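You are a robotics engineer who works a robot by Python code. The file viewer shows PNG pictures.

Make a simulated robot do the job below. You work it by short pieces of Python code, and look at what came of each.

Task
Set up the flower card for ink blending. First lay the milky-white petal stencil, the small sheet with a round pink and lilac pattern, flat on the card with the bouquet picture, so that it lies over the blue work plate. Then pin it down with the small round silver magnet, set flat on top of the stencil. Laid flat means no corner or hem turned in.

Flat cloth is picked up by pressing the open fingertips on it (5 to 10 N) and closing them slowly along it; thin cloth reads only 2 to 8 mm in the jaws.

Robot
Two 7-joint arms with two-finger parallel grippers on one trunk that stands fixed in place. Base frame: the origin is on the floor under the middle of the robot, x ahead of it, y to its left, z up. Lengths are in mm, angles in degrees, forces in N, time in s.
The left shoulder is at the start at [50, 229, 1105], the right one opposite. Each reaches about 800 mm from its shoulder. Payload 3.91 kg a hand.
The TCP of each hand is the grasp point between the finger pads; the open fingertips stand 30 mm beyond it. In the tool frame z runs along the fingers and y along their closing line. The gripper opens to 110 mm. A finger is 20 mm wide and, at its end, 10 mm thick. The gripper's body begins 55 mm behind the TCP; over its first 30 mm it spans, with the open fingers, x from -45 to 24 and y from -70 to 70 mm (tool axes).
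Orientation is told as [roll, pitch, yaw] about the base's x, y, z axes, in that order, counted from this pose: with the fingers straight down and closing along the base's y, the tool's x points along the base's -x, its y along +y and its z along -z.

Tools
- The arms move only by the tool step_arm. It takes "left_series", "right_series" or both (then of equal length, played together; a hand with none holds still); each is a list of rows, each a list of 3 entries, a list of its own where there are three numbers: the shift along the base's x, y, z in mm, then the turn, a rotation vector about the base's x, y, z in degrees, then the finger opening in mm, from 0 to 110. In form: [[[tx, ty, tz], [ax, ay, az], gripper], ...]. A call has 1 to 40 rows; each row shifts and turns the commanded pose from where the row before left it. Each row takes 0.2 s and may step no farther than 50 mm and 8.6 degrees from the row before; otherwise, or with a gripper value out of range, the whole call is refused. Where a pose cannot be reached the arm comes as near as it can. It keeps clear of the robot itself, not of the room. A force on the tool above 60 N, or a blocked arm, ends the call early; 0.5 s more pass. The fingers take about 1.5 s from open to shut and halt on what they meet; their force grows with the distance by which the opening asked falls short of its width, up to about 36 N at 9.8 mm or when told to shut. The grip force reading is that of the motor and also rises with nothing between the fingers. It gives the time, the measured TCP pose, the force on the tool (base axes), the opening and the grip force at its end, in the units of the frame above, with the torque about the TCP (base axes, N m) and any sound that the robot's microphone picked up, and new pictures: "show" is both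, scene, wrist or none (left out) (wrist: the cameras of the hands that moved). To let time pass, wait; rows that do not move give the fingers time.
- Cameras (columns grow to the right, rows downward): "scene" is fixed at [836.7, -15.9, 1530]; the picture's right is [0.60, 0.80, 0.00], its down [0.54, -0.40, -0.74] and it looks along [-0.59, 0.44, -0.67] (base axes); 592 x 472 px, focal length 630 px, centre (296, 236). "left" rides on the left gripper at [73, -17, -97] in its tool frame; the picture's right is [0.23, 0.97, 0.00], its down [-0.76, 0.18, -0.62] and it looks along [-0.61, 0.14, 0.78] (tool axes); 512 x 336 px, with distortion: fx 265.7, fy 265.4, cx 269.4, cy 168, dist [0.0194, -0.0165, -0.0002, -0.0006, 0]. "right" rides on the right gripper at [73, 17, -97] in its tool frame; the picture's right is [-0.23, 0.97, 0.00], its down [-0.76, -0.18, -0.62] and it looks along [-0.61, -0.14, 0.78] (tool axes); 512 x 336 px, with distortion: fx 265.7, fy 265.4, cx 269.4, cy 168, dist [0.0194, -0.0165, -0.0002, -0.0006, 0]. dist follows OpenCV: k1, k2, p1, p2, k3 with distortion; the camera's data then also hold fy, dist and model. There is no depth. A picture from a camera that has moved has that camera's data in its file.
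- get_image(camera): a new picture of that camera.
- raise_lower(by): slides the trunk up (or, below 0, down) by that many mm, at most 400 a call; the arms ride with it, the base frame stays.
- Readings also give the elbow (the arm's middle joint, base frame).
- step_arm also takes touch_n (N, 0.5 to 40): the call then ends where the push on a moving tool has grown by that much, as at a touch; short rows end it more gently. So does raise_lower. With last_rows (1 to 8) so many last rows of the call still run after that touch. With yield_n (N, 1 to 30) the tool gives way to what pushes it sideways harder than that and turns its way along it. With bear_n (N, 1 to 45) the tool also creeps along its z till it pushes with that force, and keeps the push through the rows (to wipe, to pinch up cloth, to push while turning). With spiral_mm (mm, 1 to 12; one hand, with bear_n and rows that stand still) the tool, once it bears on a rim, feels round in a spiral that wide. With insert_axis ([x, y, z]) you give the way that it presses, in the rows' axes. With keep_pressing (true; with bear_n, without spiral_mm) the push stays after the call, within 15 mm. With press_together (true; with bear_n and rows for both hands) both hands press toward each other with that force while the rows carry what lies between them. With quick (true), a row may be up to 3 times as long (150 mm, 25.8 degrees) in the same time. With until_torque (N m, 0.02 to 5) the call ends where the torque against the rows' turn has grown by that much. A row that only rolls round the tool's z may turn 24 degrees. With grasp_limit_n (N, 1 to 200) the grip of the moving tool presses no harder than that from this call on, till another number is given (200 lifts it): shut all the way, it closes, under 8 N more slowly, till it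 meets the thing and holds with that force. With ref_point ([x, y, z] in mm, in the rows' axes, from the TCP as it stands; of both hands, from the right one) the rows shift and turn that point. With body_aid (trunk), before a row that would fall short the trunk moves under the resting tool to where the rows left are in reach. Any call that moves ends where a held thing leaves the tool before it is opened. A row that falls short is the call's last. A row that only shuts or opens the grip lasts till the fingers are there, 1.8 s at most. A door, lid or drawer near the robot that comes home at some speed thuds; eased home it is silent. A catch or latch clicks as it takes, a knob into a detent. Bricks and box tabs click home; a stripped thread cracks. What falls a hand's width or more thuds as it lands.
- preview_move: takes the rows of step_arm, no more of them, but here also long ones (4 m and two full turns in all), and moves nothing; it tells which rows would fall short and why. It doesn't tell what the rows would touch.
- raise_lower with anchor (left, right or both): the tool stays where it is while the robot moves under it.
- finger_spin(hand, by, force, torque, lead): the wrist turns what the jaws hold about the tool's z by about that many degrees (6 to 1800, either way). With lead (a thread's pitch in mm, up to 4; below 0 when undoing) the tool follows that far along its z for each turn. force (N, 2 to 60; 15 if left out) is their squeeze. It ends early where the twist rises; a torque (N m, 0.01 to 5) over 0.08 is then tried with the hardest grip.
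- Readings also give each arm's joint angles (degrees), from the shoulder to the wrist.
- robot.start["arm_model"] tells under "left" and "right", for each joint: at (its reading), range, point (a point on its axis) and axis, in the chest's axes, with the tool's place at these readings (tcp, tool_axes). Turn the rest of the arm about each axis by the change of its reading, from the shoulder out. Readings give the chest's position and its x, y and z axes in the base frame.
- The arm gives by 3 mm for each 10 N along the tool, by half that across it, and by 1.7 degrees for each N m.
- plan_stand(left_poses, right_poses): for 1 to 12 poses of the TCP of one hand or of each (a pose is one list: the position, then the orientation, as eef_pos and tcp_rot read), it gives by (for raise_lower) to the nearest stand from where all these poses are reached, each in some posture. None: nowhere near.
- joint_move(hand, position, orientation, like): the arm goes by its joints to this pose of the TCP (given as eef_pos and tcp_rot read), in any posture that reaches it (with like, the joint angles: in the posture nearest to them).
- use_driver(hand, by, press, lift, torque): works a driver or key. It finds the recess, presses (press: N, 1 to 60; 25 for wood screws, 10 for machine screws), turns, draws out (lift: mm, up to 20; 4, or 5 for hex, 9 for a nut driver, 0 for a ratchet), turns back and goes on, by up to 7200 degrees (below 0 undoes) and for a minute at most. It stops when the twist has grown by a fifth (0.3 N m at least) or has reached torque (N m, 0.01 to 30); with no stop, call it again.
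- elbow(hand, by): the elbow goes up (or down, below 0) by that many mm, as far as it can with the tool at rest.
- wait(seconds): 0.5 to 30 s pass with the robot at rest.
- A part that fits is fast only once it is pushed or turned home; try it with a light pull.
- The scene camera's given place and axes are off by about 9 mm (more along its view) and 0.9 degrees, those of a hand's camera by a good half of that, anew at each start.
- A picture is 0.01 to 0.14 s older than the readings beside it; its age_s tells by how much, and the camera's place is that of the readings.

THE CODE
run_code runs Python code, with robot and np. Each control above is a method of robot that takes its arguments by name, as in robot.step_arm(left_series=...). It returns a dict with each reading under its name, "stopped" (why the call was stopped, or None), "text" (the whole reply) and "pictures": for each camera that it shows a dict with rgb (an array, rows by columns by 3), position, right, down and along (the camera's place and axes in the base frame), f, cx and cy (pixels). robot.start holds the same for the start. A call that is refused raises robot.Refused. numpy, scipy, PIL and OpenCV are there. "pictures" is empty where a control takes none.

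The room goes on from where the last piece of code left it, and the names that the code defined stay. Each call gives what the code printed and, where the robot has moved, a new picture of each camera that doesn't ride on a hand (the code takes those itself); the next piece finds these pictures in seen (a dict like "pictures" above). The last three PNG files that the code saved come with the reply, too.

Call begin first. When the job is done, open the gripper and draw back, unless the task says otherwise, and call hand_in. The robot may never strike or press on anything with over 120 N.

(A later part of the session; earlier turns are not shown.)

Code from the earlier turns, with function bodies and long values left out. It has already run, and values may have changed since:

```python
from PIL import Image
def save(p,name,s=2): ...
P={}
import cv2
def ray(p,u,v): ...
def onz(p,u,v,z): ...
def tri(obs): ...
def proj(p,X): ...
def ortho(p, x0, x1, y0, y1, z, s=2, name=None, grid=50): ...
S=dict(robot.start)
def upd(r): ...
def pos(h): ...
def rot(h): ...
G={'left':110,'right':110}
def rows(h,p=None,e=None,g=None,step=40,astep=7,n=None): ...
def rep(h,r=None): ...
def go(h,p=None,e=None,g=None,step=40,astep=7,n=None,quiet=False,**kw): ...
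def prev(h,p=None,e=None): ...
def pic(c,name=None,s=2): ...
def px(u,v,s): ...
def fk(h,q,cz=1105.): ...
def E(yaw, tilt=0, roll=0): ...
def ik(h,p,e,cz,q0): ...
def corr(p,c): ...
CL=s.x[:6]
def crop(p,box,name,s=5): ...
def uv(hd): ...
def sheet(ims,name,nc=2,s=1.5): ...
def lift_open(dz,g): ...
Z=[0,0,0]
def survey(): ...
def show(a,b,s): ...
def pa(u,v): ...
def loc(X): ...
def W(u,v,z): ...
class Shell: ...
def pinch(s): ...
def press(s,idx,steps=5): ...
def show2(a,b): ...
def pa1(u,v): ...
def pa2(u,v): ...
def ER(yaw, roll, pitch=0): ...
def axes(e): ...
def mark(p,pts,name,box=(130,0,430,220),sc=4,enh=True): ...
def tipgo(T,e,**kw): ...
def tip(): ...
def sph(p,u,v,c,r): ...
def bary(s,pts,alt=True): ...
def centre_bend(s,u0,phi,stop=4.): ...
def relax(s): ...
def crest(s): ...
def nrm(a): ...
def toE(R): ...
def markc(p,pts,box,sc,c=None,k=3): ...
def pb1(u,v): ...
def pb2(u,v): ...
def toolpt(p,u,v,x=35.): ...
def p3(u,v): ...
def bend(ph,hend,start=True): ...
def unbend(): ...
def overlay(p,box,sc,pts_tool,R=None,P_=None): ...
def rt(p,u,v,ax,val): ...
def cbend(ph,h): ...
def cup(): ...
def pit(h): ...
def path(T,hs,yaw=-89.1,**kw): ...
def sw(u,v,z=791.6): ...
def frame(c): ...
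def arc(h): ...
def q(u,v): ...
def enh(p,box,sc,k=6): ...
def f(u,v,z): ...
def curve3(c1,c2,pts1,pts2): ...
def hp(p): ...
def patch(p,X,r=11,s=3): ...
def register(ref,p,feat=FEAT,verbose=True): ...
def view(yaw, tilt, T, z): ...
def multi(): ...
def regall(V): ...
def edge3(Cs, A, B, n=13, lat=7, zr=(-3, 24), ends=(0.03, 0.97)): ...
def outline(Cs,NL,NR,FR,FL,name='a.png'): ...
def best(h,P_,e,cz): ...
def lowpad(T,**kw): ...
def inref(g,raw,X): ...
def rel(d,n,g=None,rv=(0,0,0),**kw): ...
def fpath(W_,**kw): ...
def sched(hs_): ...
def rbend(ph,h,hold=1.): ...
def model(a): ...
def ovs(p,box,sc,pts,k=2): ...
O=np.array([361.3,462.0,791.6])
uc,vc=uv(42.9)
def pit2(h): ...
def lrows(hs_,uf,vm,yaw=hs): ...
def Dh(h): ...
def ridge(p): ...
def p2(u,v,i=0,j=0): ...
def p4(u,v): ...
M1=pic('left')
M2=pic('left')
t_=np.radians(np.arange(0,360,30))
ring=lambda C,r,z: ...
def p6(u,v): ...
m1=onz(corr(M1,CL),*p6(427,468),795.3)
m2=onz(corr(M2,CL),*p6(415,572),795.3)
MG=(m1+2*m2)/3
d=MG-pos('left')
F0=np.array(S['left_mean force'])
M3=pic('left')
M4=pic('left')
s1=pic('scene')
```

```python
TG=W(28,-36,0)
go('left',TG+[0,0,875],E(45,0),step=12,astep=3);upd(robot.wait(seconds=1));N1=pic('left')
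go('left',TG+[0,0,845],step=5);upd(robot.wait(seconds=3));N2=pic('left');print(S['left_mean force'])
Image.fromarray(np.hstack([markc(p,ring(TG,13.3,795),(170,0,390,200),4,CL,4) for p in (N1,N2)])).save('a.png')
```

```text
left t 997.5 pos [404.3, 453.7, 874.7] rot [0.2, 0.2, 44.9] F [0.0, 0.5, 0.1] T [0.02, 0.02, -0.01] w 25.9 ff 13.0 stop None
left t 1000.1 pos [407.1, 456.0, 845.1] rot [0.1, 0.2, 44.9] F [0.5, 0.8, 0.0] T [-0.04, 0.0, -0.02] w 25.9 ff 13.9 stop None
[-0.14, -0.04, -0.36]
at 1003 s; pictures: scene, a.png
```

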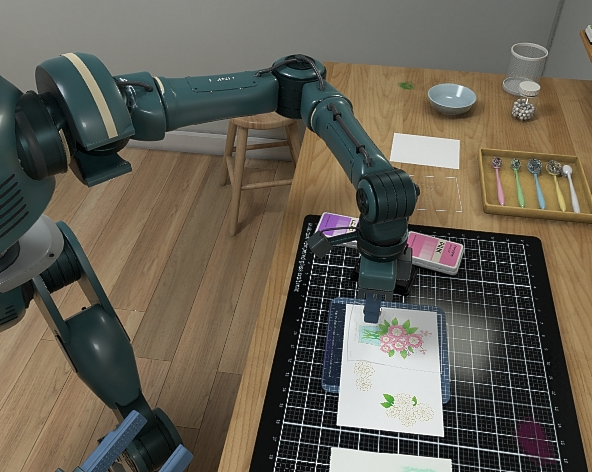

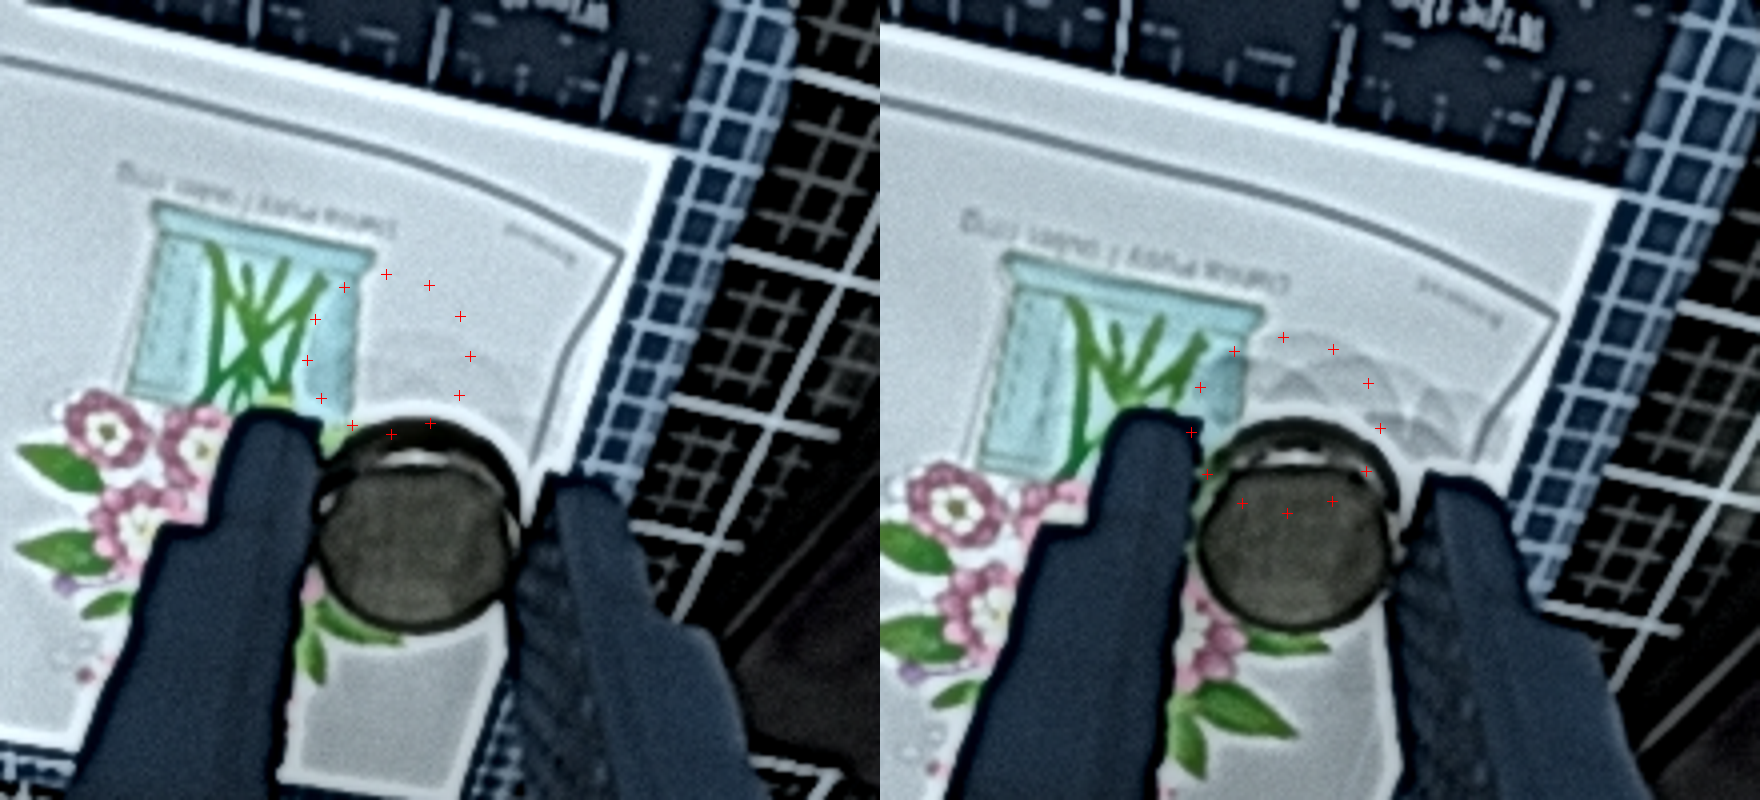

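```python
TG=W(24.5,-33.5,0)
go('left',TG+[0,0,835],step=2);upd(robot.wait(seconds=2));print(S['left_mean force'])
go('left',TG+[0,0,829],step=.6,touch_n=2);upd(robot.wait(seconds=2));print(S['left_mean force'])
if not S['stopped']:
    r=upd(robot.step_arm(left_series=[[[0,0,-.25],Z,14]]*34,touch_n=1.6));rep('left')
upd(robot.wait(seconds=2));print(S['left_mean force'],loc(tip()))
N3=pic('left');s1=pic('scene')
Image.fromarray(np.hstack([np.array(enh(N3,(130,0,390,200),4,4)),np.array(enh(s1,(330,280,460,394),7,3).resize((912,800)))])).save('a.png')
```

```text
left t 1004.7 pos [402.8, 453.4, 836.0] rot [0.2, 0.2, 44.9] F [0.9, -0.1, 1.1] T [-0.02, 0.02, -0.02] w 25.9 ff 13.7 stop None
[0.04, -0.24, -0.24]
left t 1009.2 pos [401.9, 454.4, 828.1] rot [0.2, 0.2, 44.9] F [0.7, 0.9, -1.2] T [-0.02, -0.01, -0.01] w 25.9 ff 14.0 stop None
[-0.06, 0.13, -0.19]
left t 1018.0 pos [402.4, 455.7, 822.2] rot [0.1, 0.2, 44.9] F [-0.5, -1.4, 0.8] T [-0.01, 0.01, 0.0] w 25.9 ff 13.5 stop stopped in row 31 (left hand): the force on the tool changed by as much as was asked; the commanded pose now lies on the row's line, as far along as the tool got
[-0.43, 0.06, 1.55] [ 25.71 -32.54   0.6 ]
at 1020 s; pictures: scene, a.png
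```

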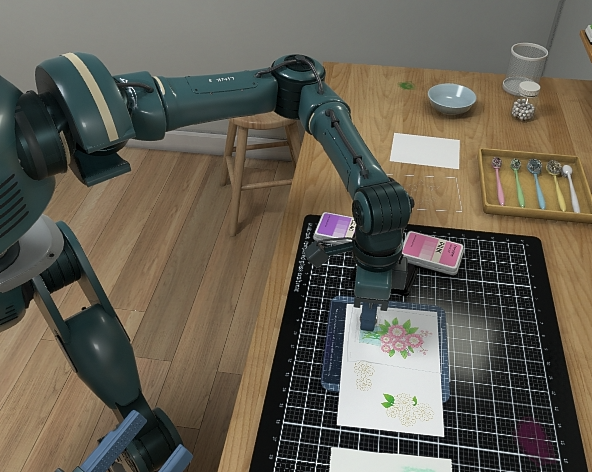

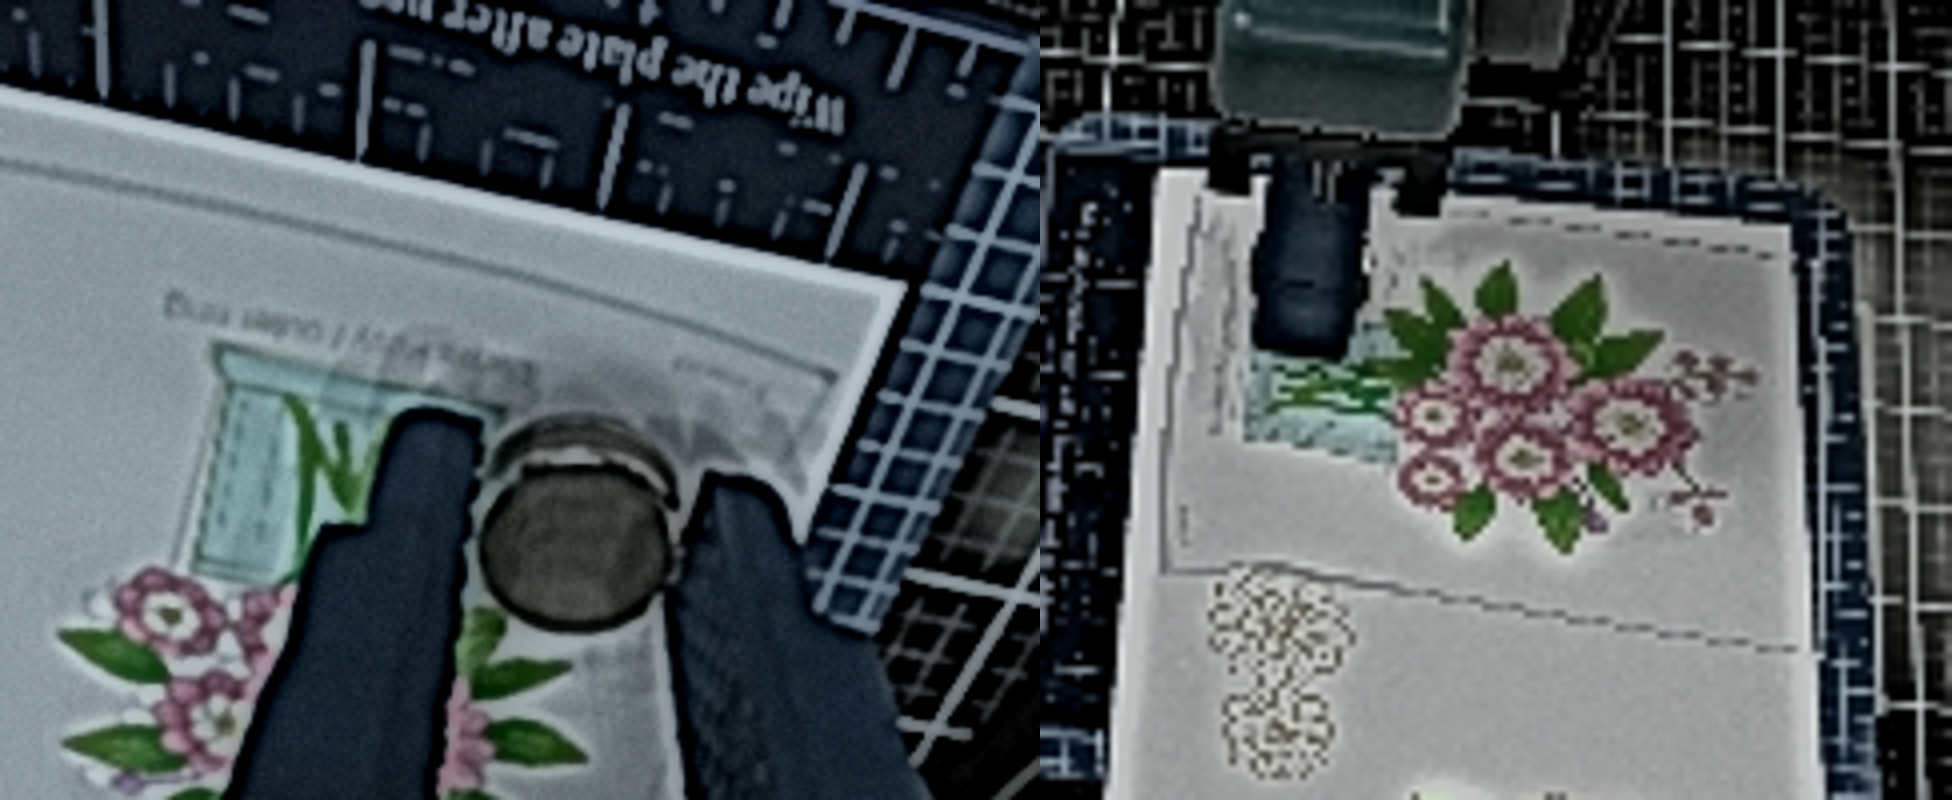

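```python
r=upd(robot.step_arm(left_series=[[Z,Z,w] for w in (22,26,30,33,34,34,34)]));G['left']=34;rep('left')
N4=pic('left')
rel(np.array([0,0,14.]),14)
rel(np.array([0,0,35.]),7)
go('left',W(-10,-64,885),E(43,10),g=110,step=12,astep=6,quiet=True);upd(robot.wait(seconds=1.5))
MV=multi();sc_=pic('scene')
Image.fromarray(np.hstack([np.array(enh(N4,(130,0,390,200),4,4)),np.array(enh(sc_,(330,280,460,394),7,3).resize((912,800)))])).save('b.png')
sheet([np.array(enh(p,(130,0,430,230),2,5)) for p in MV if p is not None],'a.png',2,1)
```

```text
left t 1022.8 pos [402.6, 453.5, 822.9] rot [0.1, 0.1, 44.9] F [-0.5, 0.5, 1.1] T [0.0, -0.01, 0.01] w 34.5 ff 0.1 stop None
left t 1025.8 pos [402.3, 455.7, 836.0] rot [0.1, 0.1, 44.9] F [-0.4, -0.6, -0.7] T [0.01, 0.01, 0.03] w 34.0 ff 0.0 stop None
left t 1027.5 pos [400.8, 456.3, 871.6] rot [0.1, 0.1, 44.9] F [-0.3, 0.4, -0.3] T [-0.01, -0.02, -0.01] w 34.0 ff 0.1 stop None
at 1046 s; pictures: scene, b.png, a.png
```

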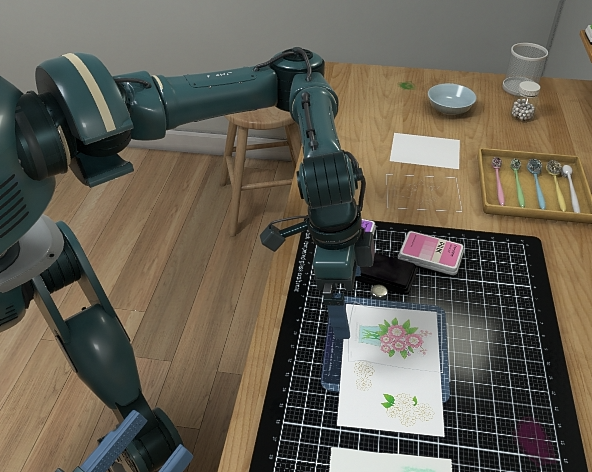

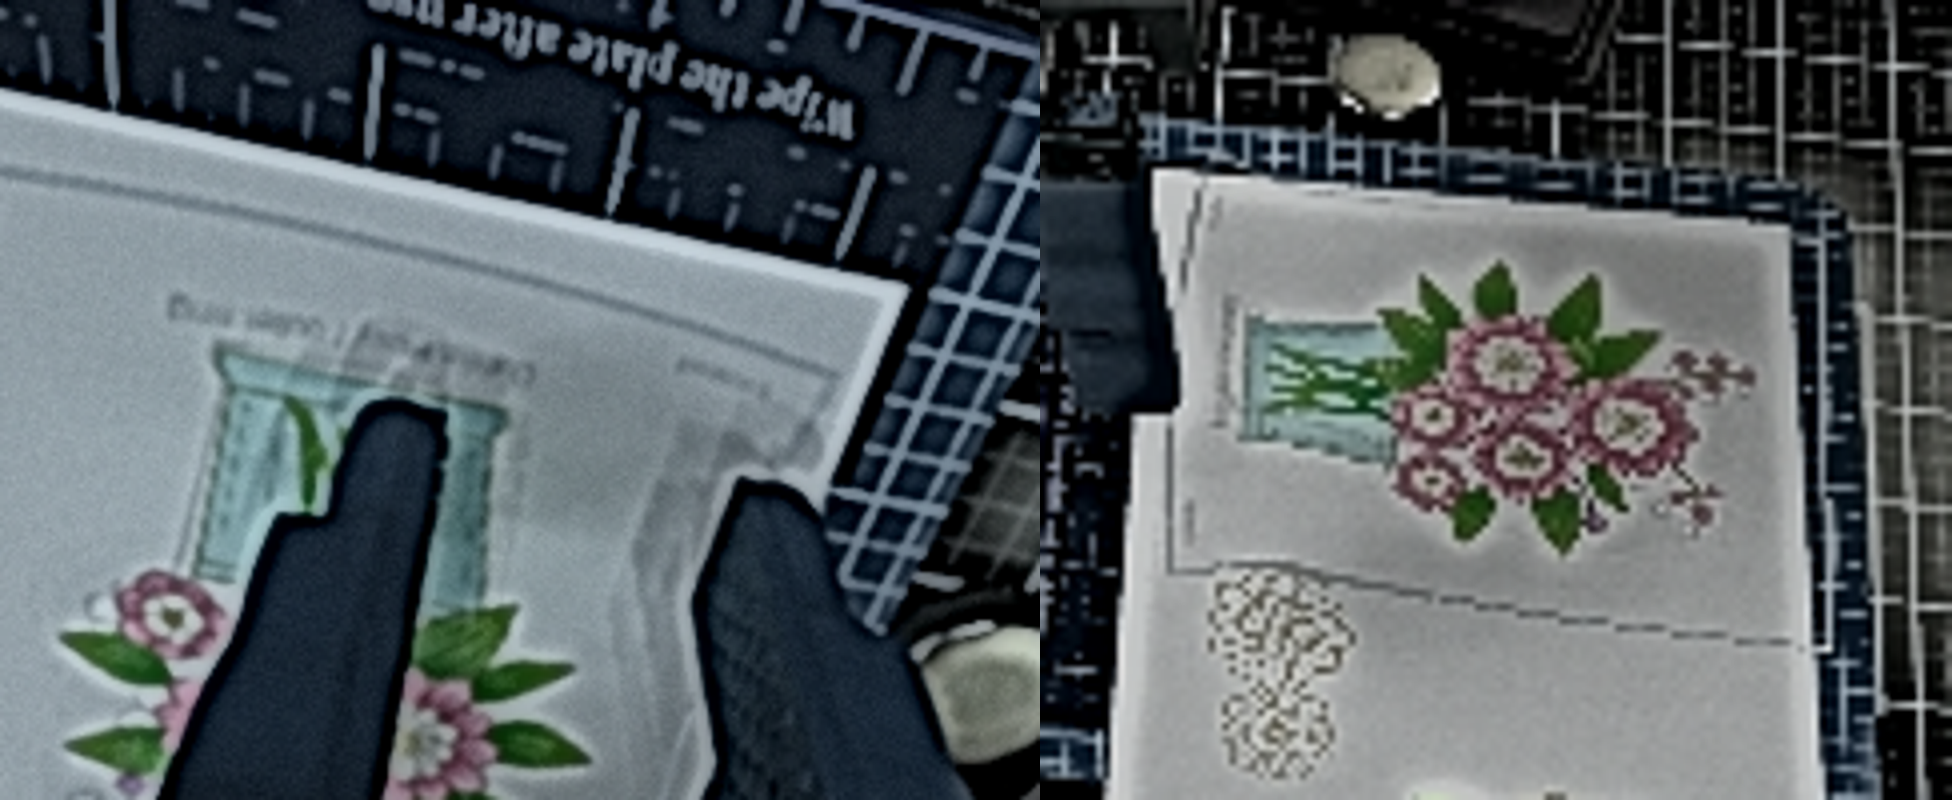

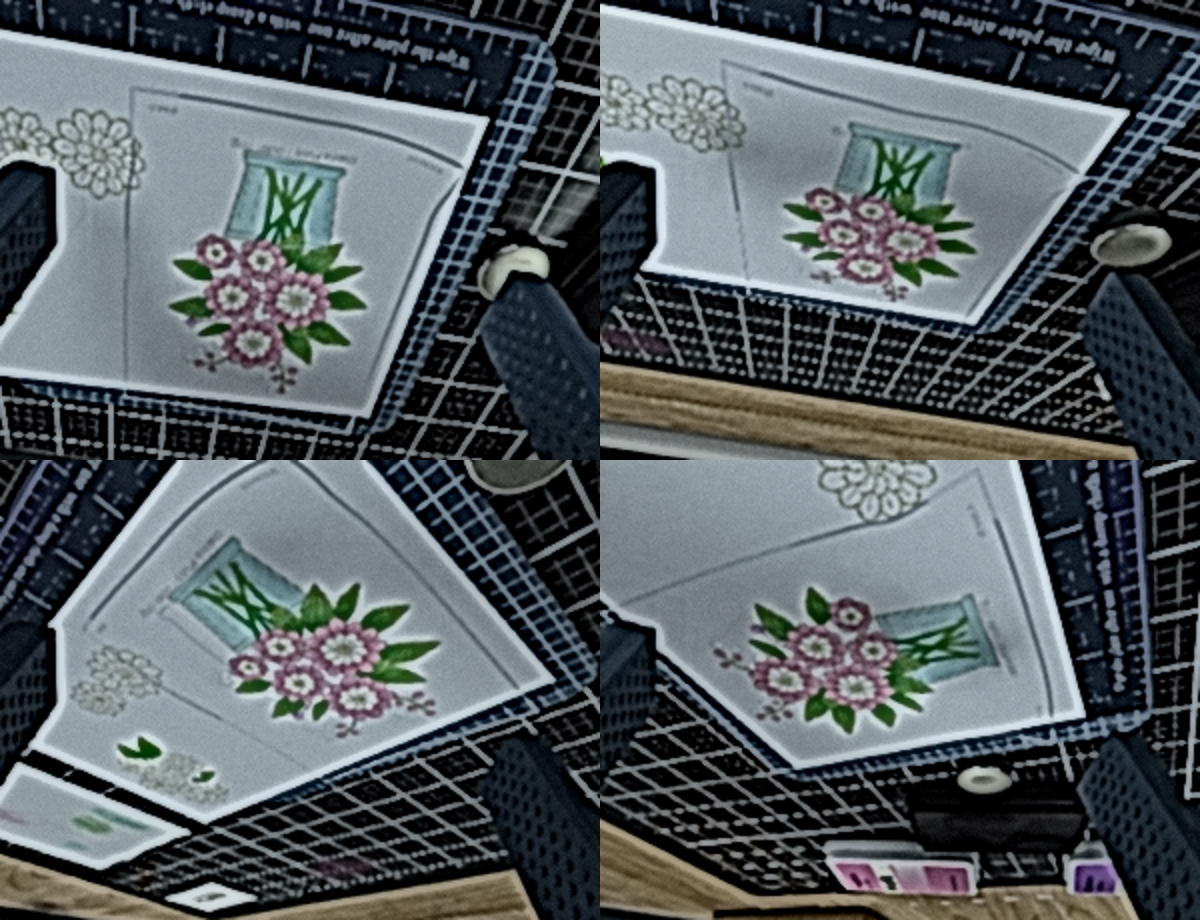

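```python
print(r['text'])
sn=pic('scene')
Image.fromarray(np.hstack([markc(p,[],(310,210,480,340),5,None,0) for p in (P['scene'],sn)])).save('a.png')
Image.fromarray(np.vstack([cv2.resize(p['rgb'],None,fx=2,fy=2,interpolation=cv2.INTER_CUBIC) for p in (N3,N4)])).save('b.png')
```

```text
t: 1022.8
left_eef_pos: [402.6, 453.5, 822.9]
left_tcp_rot: [0.1, 0.1, 44.9]
left_force: [-0.5, 0.5, 1.1]
left_mean force: [0.07, 0.09, 1.6]
left_ft_torque: [0.0, -0.01, 0.01]
left_width: 34.5
left_finger_force: 0.1
left_joint angles: [60.8, 80.7, -65.7, 100.3, 84.8, -86.5, 63.7]
left_elbow: [111.1, 534.0, 1031.7]
right_eef_pos: [498.5, 59.8, 950.0]
right_tcp_rot: [155.3, 73.6, 81.1]
right_force: [0.0, -0.7, 0.0]
right_mean force: [0.0, -0.03, 0.04]
right_ft_torque: [0.03, 0.03, 0.01]
right_width: 60.1
right_finger_force: 0.1
right_joint angles: [49.6, 10.0, -43.6, 64.6, 140.7, -72.1, 87.7]
right_elbow: [291.4, -267.8, 871.9]
left joints allow a turn about the tool's z of: [230.0, -100.0]
trunk travel left (down, up): [-279.0, 224.0]
chest position: [-0.6, -0.2, 1059.5]
chest axes: [[1.0, 0.0, 0.0001], [0.0, 1.0, 0.0001], [-0.0001, -0.0001, 1.0]]
stops so far: 1, the hardest at 80 N
at 1046 s; pictures: a.png, b.png
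```

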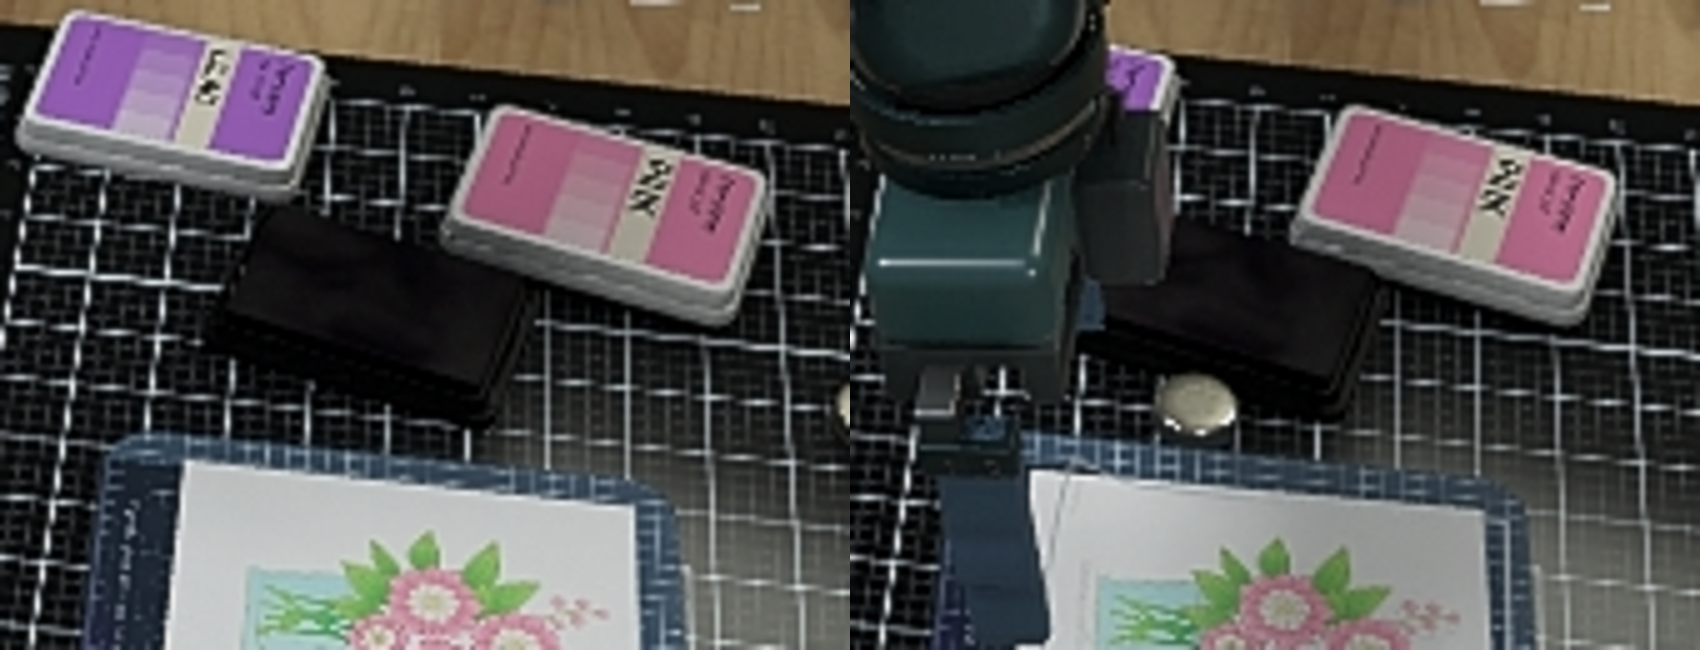

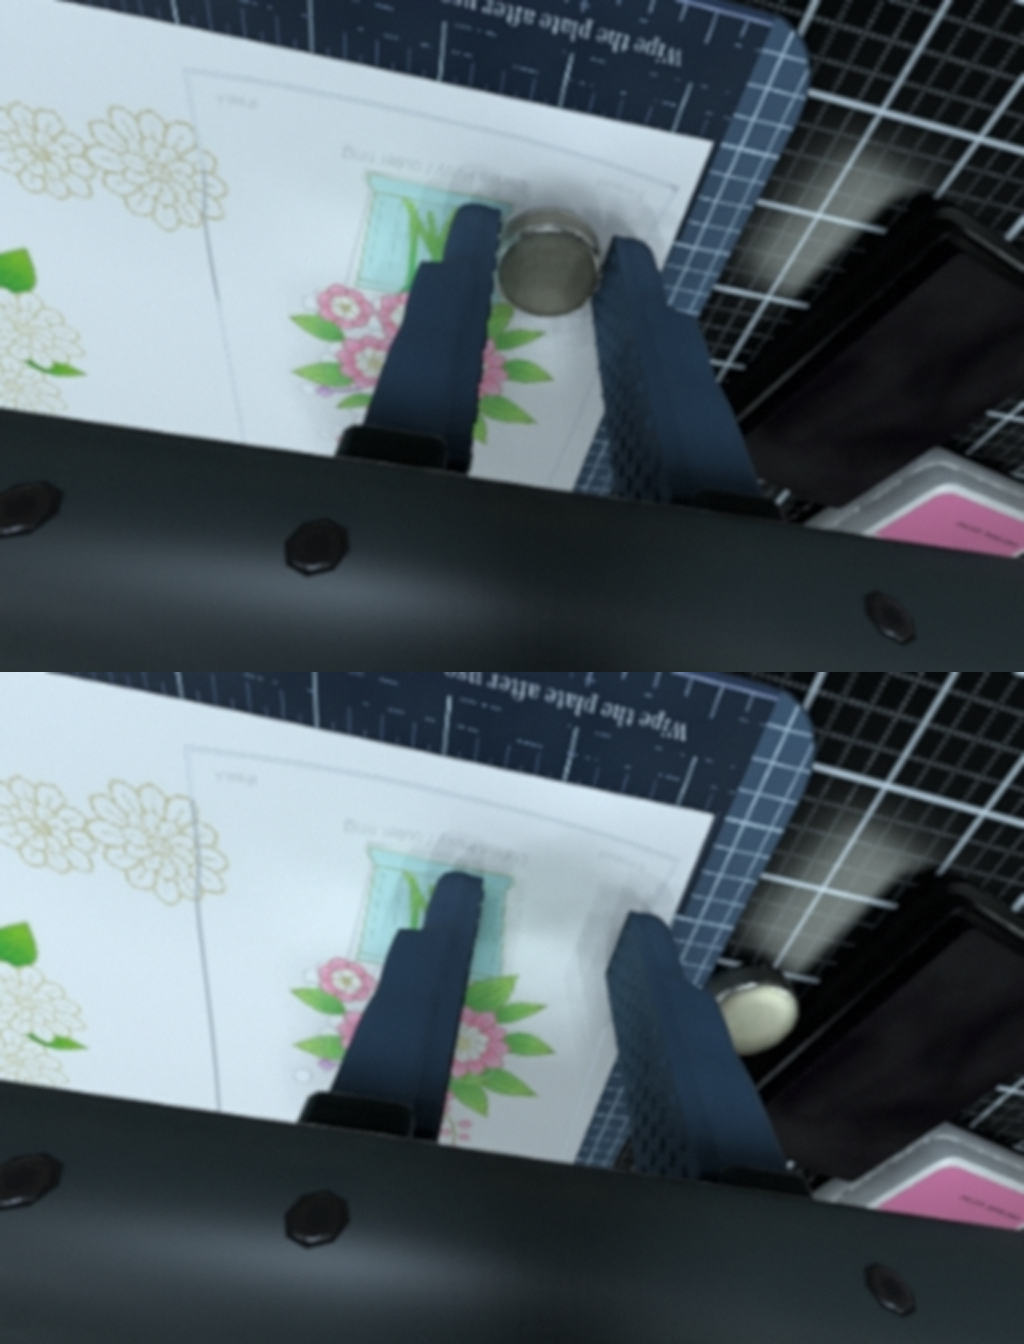

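```python
go('left',W(45,30,880),E(35,0),g=70,step=12,astep=4);upd(robot.wait(seconds=1));V1=pic('left')
go('left',W(95,30,880),E(35,0),g=70,step=12,astep=4);upd(robot.wait(seconds=1));V2=pic('left')
def orthoc(p,u0,u1,v0,v1,z,s=5,gam=.55):
    H=int((u1-u0)*s);Wd=int((v1-v0)*s);us=u1-(np.arange(H)+.5)/s;vs=v1-(np.arange(Wd)+.5)/s
    U,V=np.meshgrid(us,vs,indexing='ij');X=O*[1,1,0]+U.reshape(-1,1)*uc+V.reshape(-1,1)*vc+[0,0,z]
    m=proj(p,X).reshape(H,Wd,2).astype(np.float32);im=cv2.remap(p['rgb'],m[...,0],m[...,1],cv2.INTER_CUBIC)
    im=(255*(im/255.)**gam).astype(np.uint8)
    for u in range(int(np.ceil(u0/20)*20),int(u1),20):
        cv2.putText(im,str(u),(2,int((u1-u)*s)+4),0,.5,(255,255,0),1)
        for v in range(int(np.ceil(v0/20)*20),int(v1),20):
            cv2.drawMarker(im,(int((v1-v)*s),int((u1-u)*s)),(255,0,0),cv2.MARKER_CROSS,7,1);cv2.putText(im,str(v),(int((v1-v)*s)-8,14),0,.5,(255,255,0),1)
    return im
Image.fromarray(np.hstack([orthoc(corr(p,CL),-50,110,-40,100,790) for p in (V1,V2)])).save('a.png')
```

```text
left t 1047.8 pos [372.3, 514.2, 882.4] rot [-0.3, -0.1, 35.3] F [0.9, -0.5, -0.4] T [-0.01, -0.02, -0.02] w 70.8 ff 0.1 stop None
left t 1050.2 pos [409.7, 548.8, 878.7] rot [-0.1, 0.2, 34.7] F [0.0, -0.5, 0.3] T [0.04, 0.02, -0.01] w 70.8 ff 0.0 stop None
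at 1051 s; pictures: scene, a.png
```

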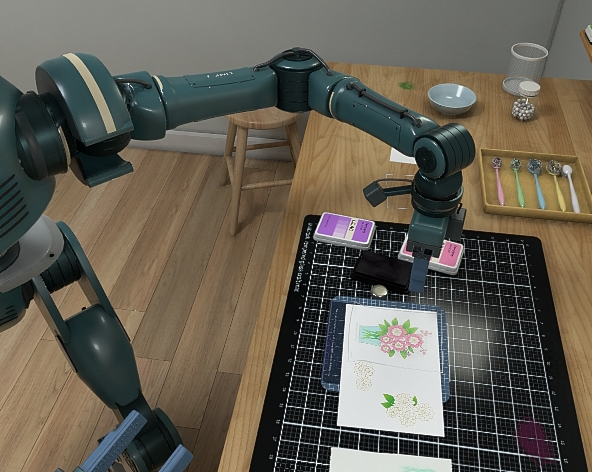

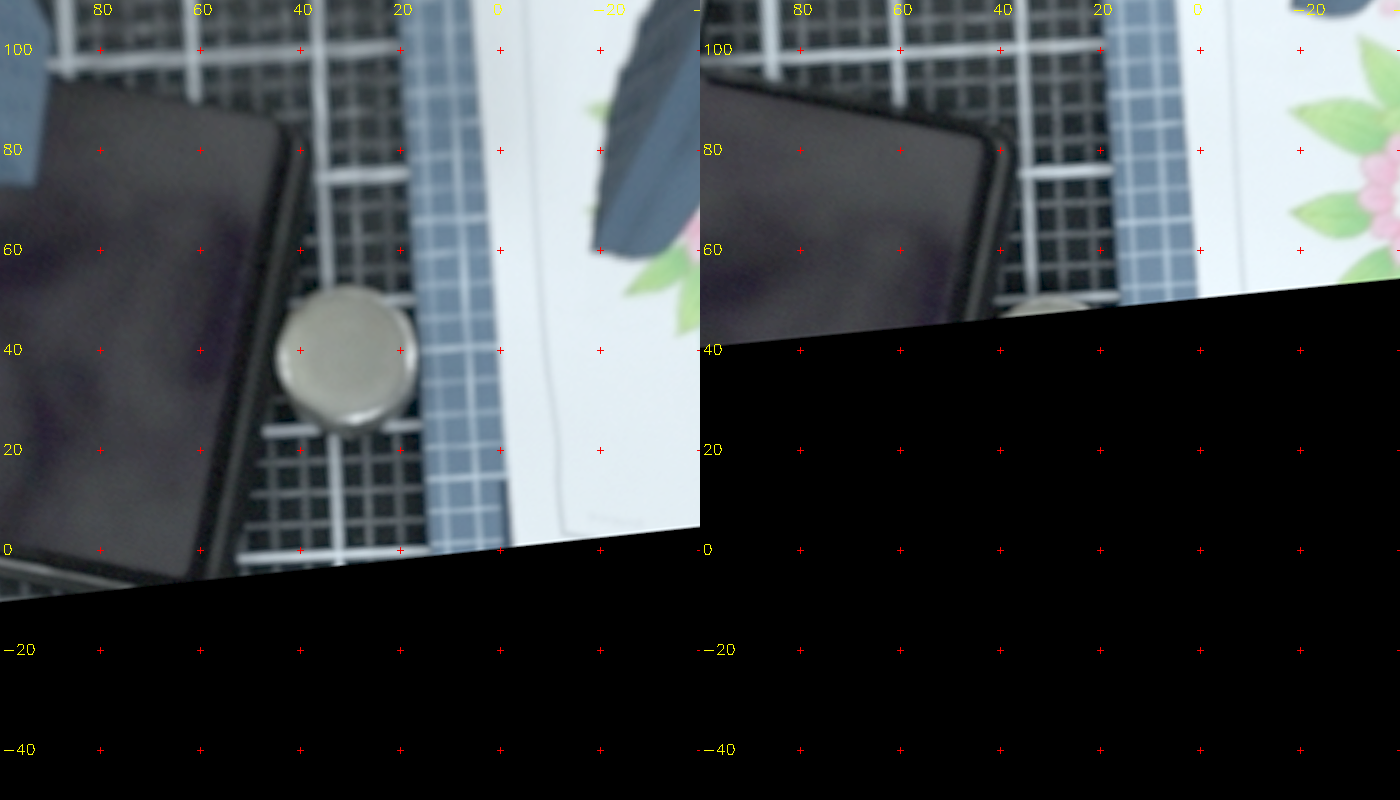

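```python
MG=W(37,30.7,795.3);hg=38.;dg,ng=uv(hg)
C=MG-2.5*ng
go('left',[C[0],C[1],875],E(hg-90,0),g=38,step=12,astep=6)
go('left',[C[0],C[1],846],step=5);upd(robot.wait(seconds=1));M1=pic('left');print(S['left_joint angles'])
def fing(C,w,z): return [np.array([*(C+s*(w/2+t)*dg+k*10*ng)[:2],z]) for s in (1,-1) for t in (0,10) for k in (1,-1)]
im=markc(M1,ring(MG,13.3,795)+fing(C,36,791),(190,10,370,170),6,CL,0);Image.fromarray((255*(im/255.)**.6).astype(np.uint8)).save('a.png')
```

```text
left t 1054.5 pos [371.3, 507.7, 876.0] rot [0.4, -0.1, -51.9] F [-0.5, 0.2, -0.8] T [0.0, 0.01, -0.01] w 38.8 ff 0.0 stop None
left t 1056.2 pos [368.8, 506.7, 845.7] rot [0.4, 0.0, -51.8] F [0.0, 0.3, 0.2] T [-0.02, 0.0, 0.01] w 38.8 ff 0.1 stop None
[59.8, 90.0, -64.0, 100.0, 89.0, -85.6, -41.6]
at 1057 s; pictures: scene, a.png
```

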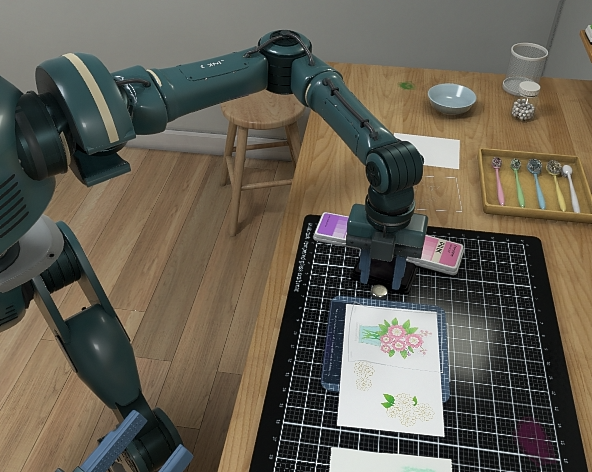

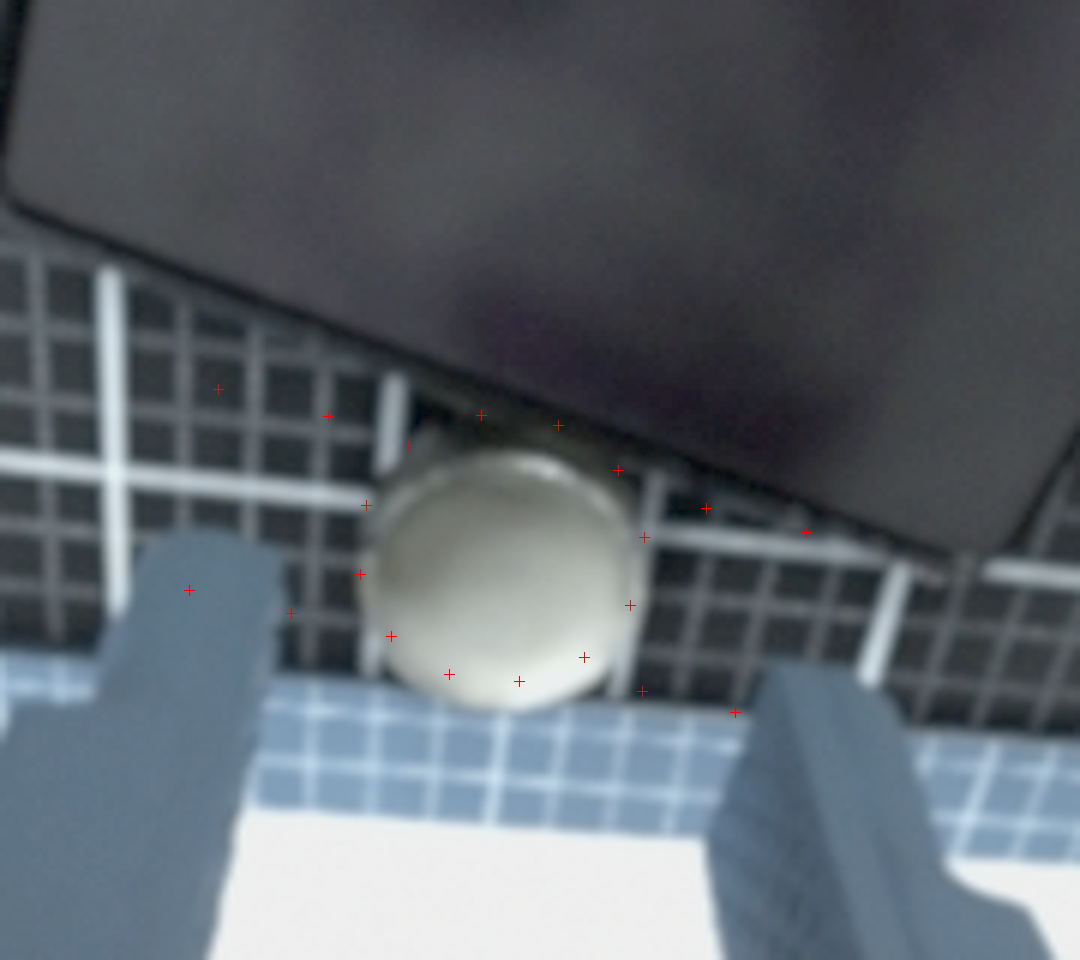

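```python
c=corr(M1,CL)
def p6(u,v): x,y=px(u,v,6);return x+190,y+10
for z in (794,795.3,797): print('magnet',z,loc(onz(c,*p6(503,580),z)))
for z in (800,804,807): print('pad',z,[loc(onz(c,*p6(*a),z))[:2].round(1).tolist() for a in [(300,322),(600,440),(800,520),(950,562)]])
print('plate',[loc(onz(c,*p6(*a),790.5))[:2].round(1).tolist() for a in [(30,655),(330,680),(700,708),(1050,740)]])
print('V1 cam',loc(np.array(corr(V1,CL)['position'])),'M1 cam',loc(np.array(c['position'])))
im=np.hstack([orthoc(corr(V1,CL),-20,110,0,100,804,6),orthoc(corr(V2,CL),-20,110,0,100,804,6),orthoc(c,-20,110,0,100,804,6)]);Image.fromarray(im).save('a.png')
```

```text
magnet 794 [37.69 27.89  2.4 ]
magnet 795.3 [37.58 28.5   3.7 ]
magnet 797 [37.43 29.3   5.4 ]
pad 800 [[17.1, 50.5], [43.2, 44.7], [62.1, 40.4], [76.5, 38.7]]
pad 804 [[17.3, 51.8], [42.7, 46.2], [61.0, 42.0], [75.0, 40.3]]
pad 807 [[17.5, 52.7], [42.3, 47.3], [60.2, 43.2], [73.9, 41.5]]
plate [[-7.5, 10.8], [22.5, 12.7], [60.3, 15.4], [97.1, 17.4]]
V1 cam [-21.85  24.44 179.29] M1 cam [ 25.38  93.44 142.5 ]
at 1057 s; pictures: a.png
```

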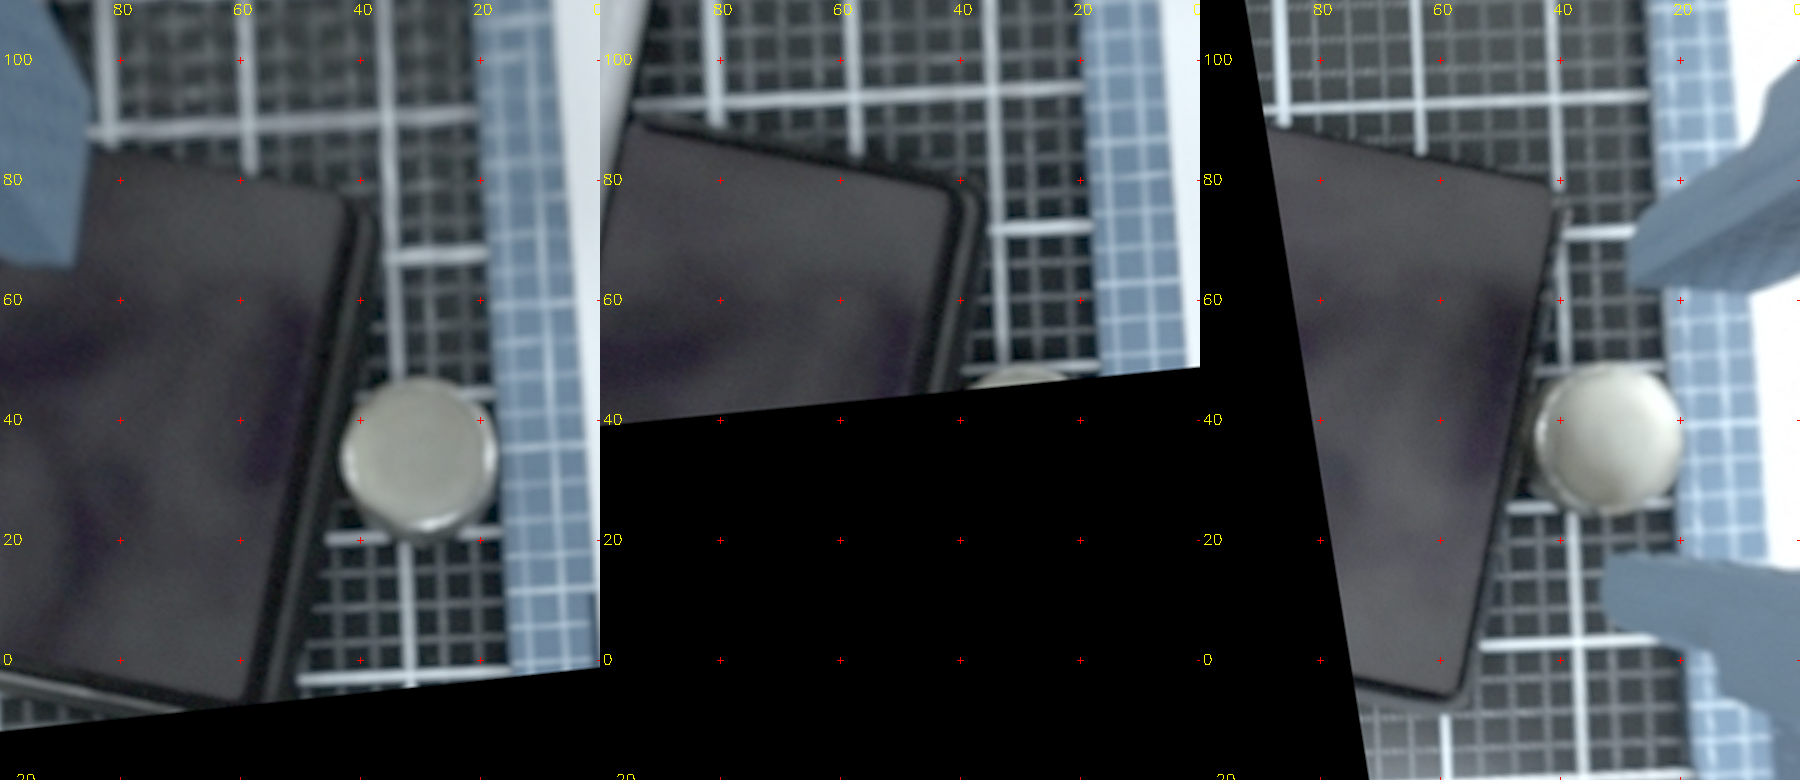

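```python
MG=W(37.6,28.6,795.3);hg=32.;dg,ng=uv(hg);C=MG-1.5*ng
go('left',[C[0],C[1],841],E(hg-90,0),g=35,step=2,astep=2);upd(robot.wait(seconds=.6))
go('left',[C[0],C[1],826],step=1,touch_n=2)
M2=pic('left')
if not S['stopped']:
    d=C-pos('left');d[2]=-7;rel(d,28,touch_n=1.6)
print(loc(tip()),loc(C));M3=pic('left')
im=np.hstack([markc(p,[],(190,30,370,190),5,CL,0) for p in (M2,M3)]);Image.fromarray((255*(im/255.)**.6).astype(np.uint8)).save('a.png')
```

```text
left t 1058.4 pos [370.8, 508.7, 842.1] rot [-0.2, 0.3, -58.1] F [-0.2, -0.3, 0.3] T [-0.03, -0.01, 0.03] w 34.9 ff 0.1 stop None
left t 1062.7 pos [371.3, 505.6, 826.8] rot [-0.2, 0.3, -58.1] F [1.0, 0.1, -0.1] T [-0.01, 0.01, 0.0] w 34.9 ff 0.1 stop None
left t 1068.5 pos [372.2, 509.3, 820.7] rot [-0.1, 0.3, -57.9] F [-0.3, -0.2, 1.2] T [0.02, -0.02, 0.03] w 34.9 ff 0.3 stop None
[40.16 27.39 -0.9 ] [37.32 27.13  3.7 ]
at 1069 s; pictures: scene, a.png
```

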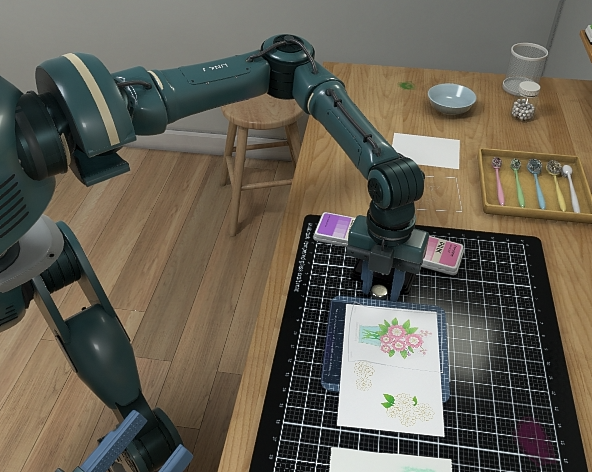

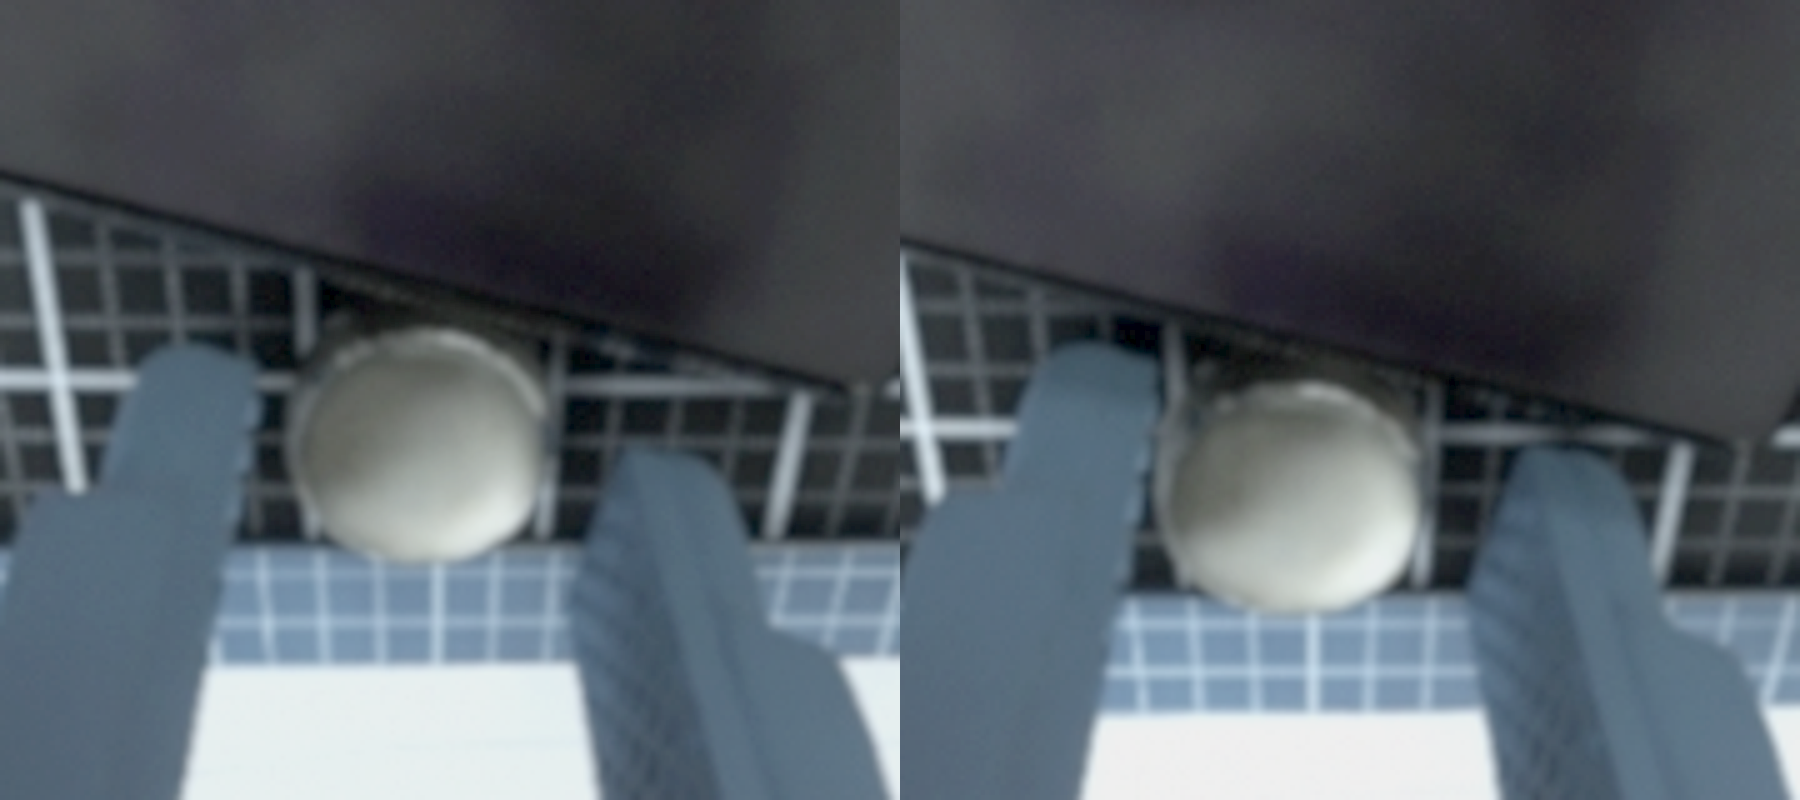

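```python
rel(-3.2*dg+[0,0,.3],6);upd(robot.wait(seconds=1.5));print(loc(tip()),S['left_mean force'])
M2=pic('left');zg=pos('left')[2]
r=upd(robot.step_arm(left_series=[[Z,Z,w] for w in (32,29,26,22,18,14,14,14,14)],grasp_limit_n=10));G['left']=14;rep('left')
M3=pic('left')
rel(np.array([0,0,10.])-2*dg,10)
rel(np.array([0,0,35.]),7)
upd(robot.wait(seconds=2));print(S['left_mean force']);M4=pic('left')
im=np.hstack([markc(p,[],(200,50,350,190),4,CL,0) for p in (M2,M3,M4)]);Image.fromarray((255*(im/255.)**.6).astype(np.uint8)).save('a.png')
```

```text
left t 1069.8 pos [369.2, 507.7, 819.9] rot [-0.1, 0.3, -57.9] F [0.2, -0.5, 0.3] T [-0.02, 0.0, 0.0] w 34.9 ff 0.1 stop None
[37.01 28.41 -1.7 ] [-0.14, -0.02, 0.05]
left t 1073.3 pos [368.7, 508.2, 820.0] rot [-0.1, 0.3, -57.9] F [-0.2, 0.5, -0.2] T [0.01, 0.02, 0.0] w 25.9 ff 8.2 stop None
left t 1075.5 pos [366.3, 507.2, 829.6] rot [-0.1, 0.3, -57.9] F [0.4, 1.1, 0.3] T [0.0, -0.03, -0.04] w 25.9 ff 9.1 stop None
left t 1077.3 pos [367.3, 505.6, 865.0] rot [-0.1, 0.2, -58.0] F [0.6, 0.1, -1.2] T [0.01, -0.01, -0.02] w 25.9 ff 8.4 stop None
[-0.12, 0.01, -0.15]
at 1079 s; pictures: scene, a.png
```

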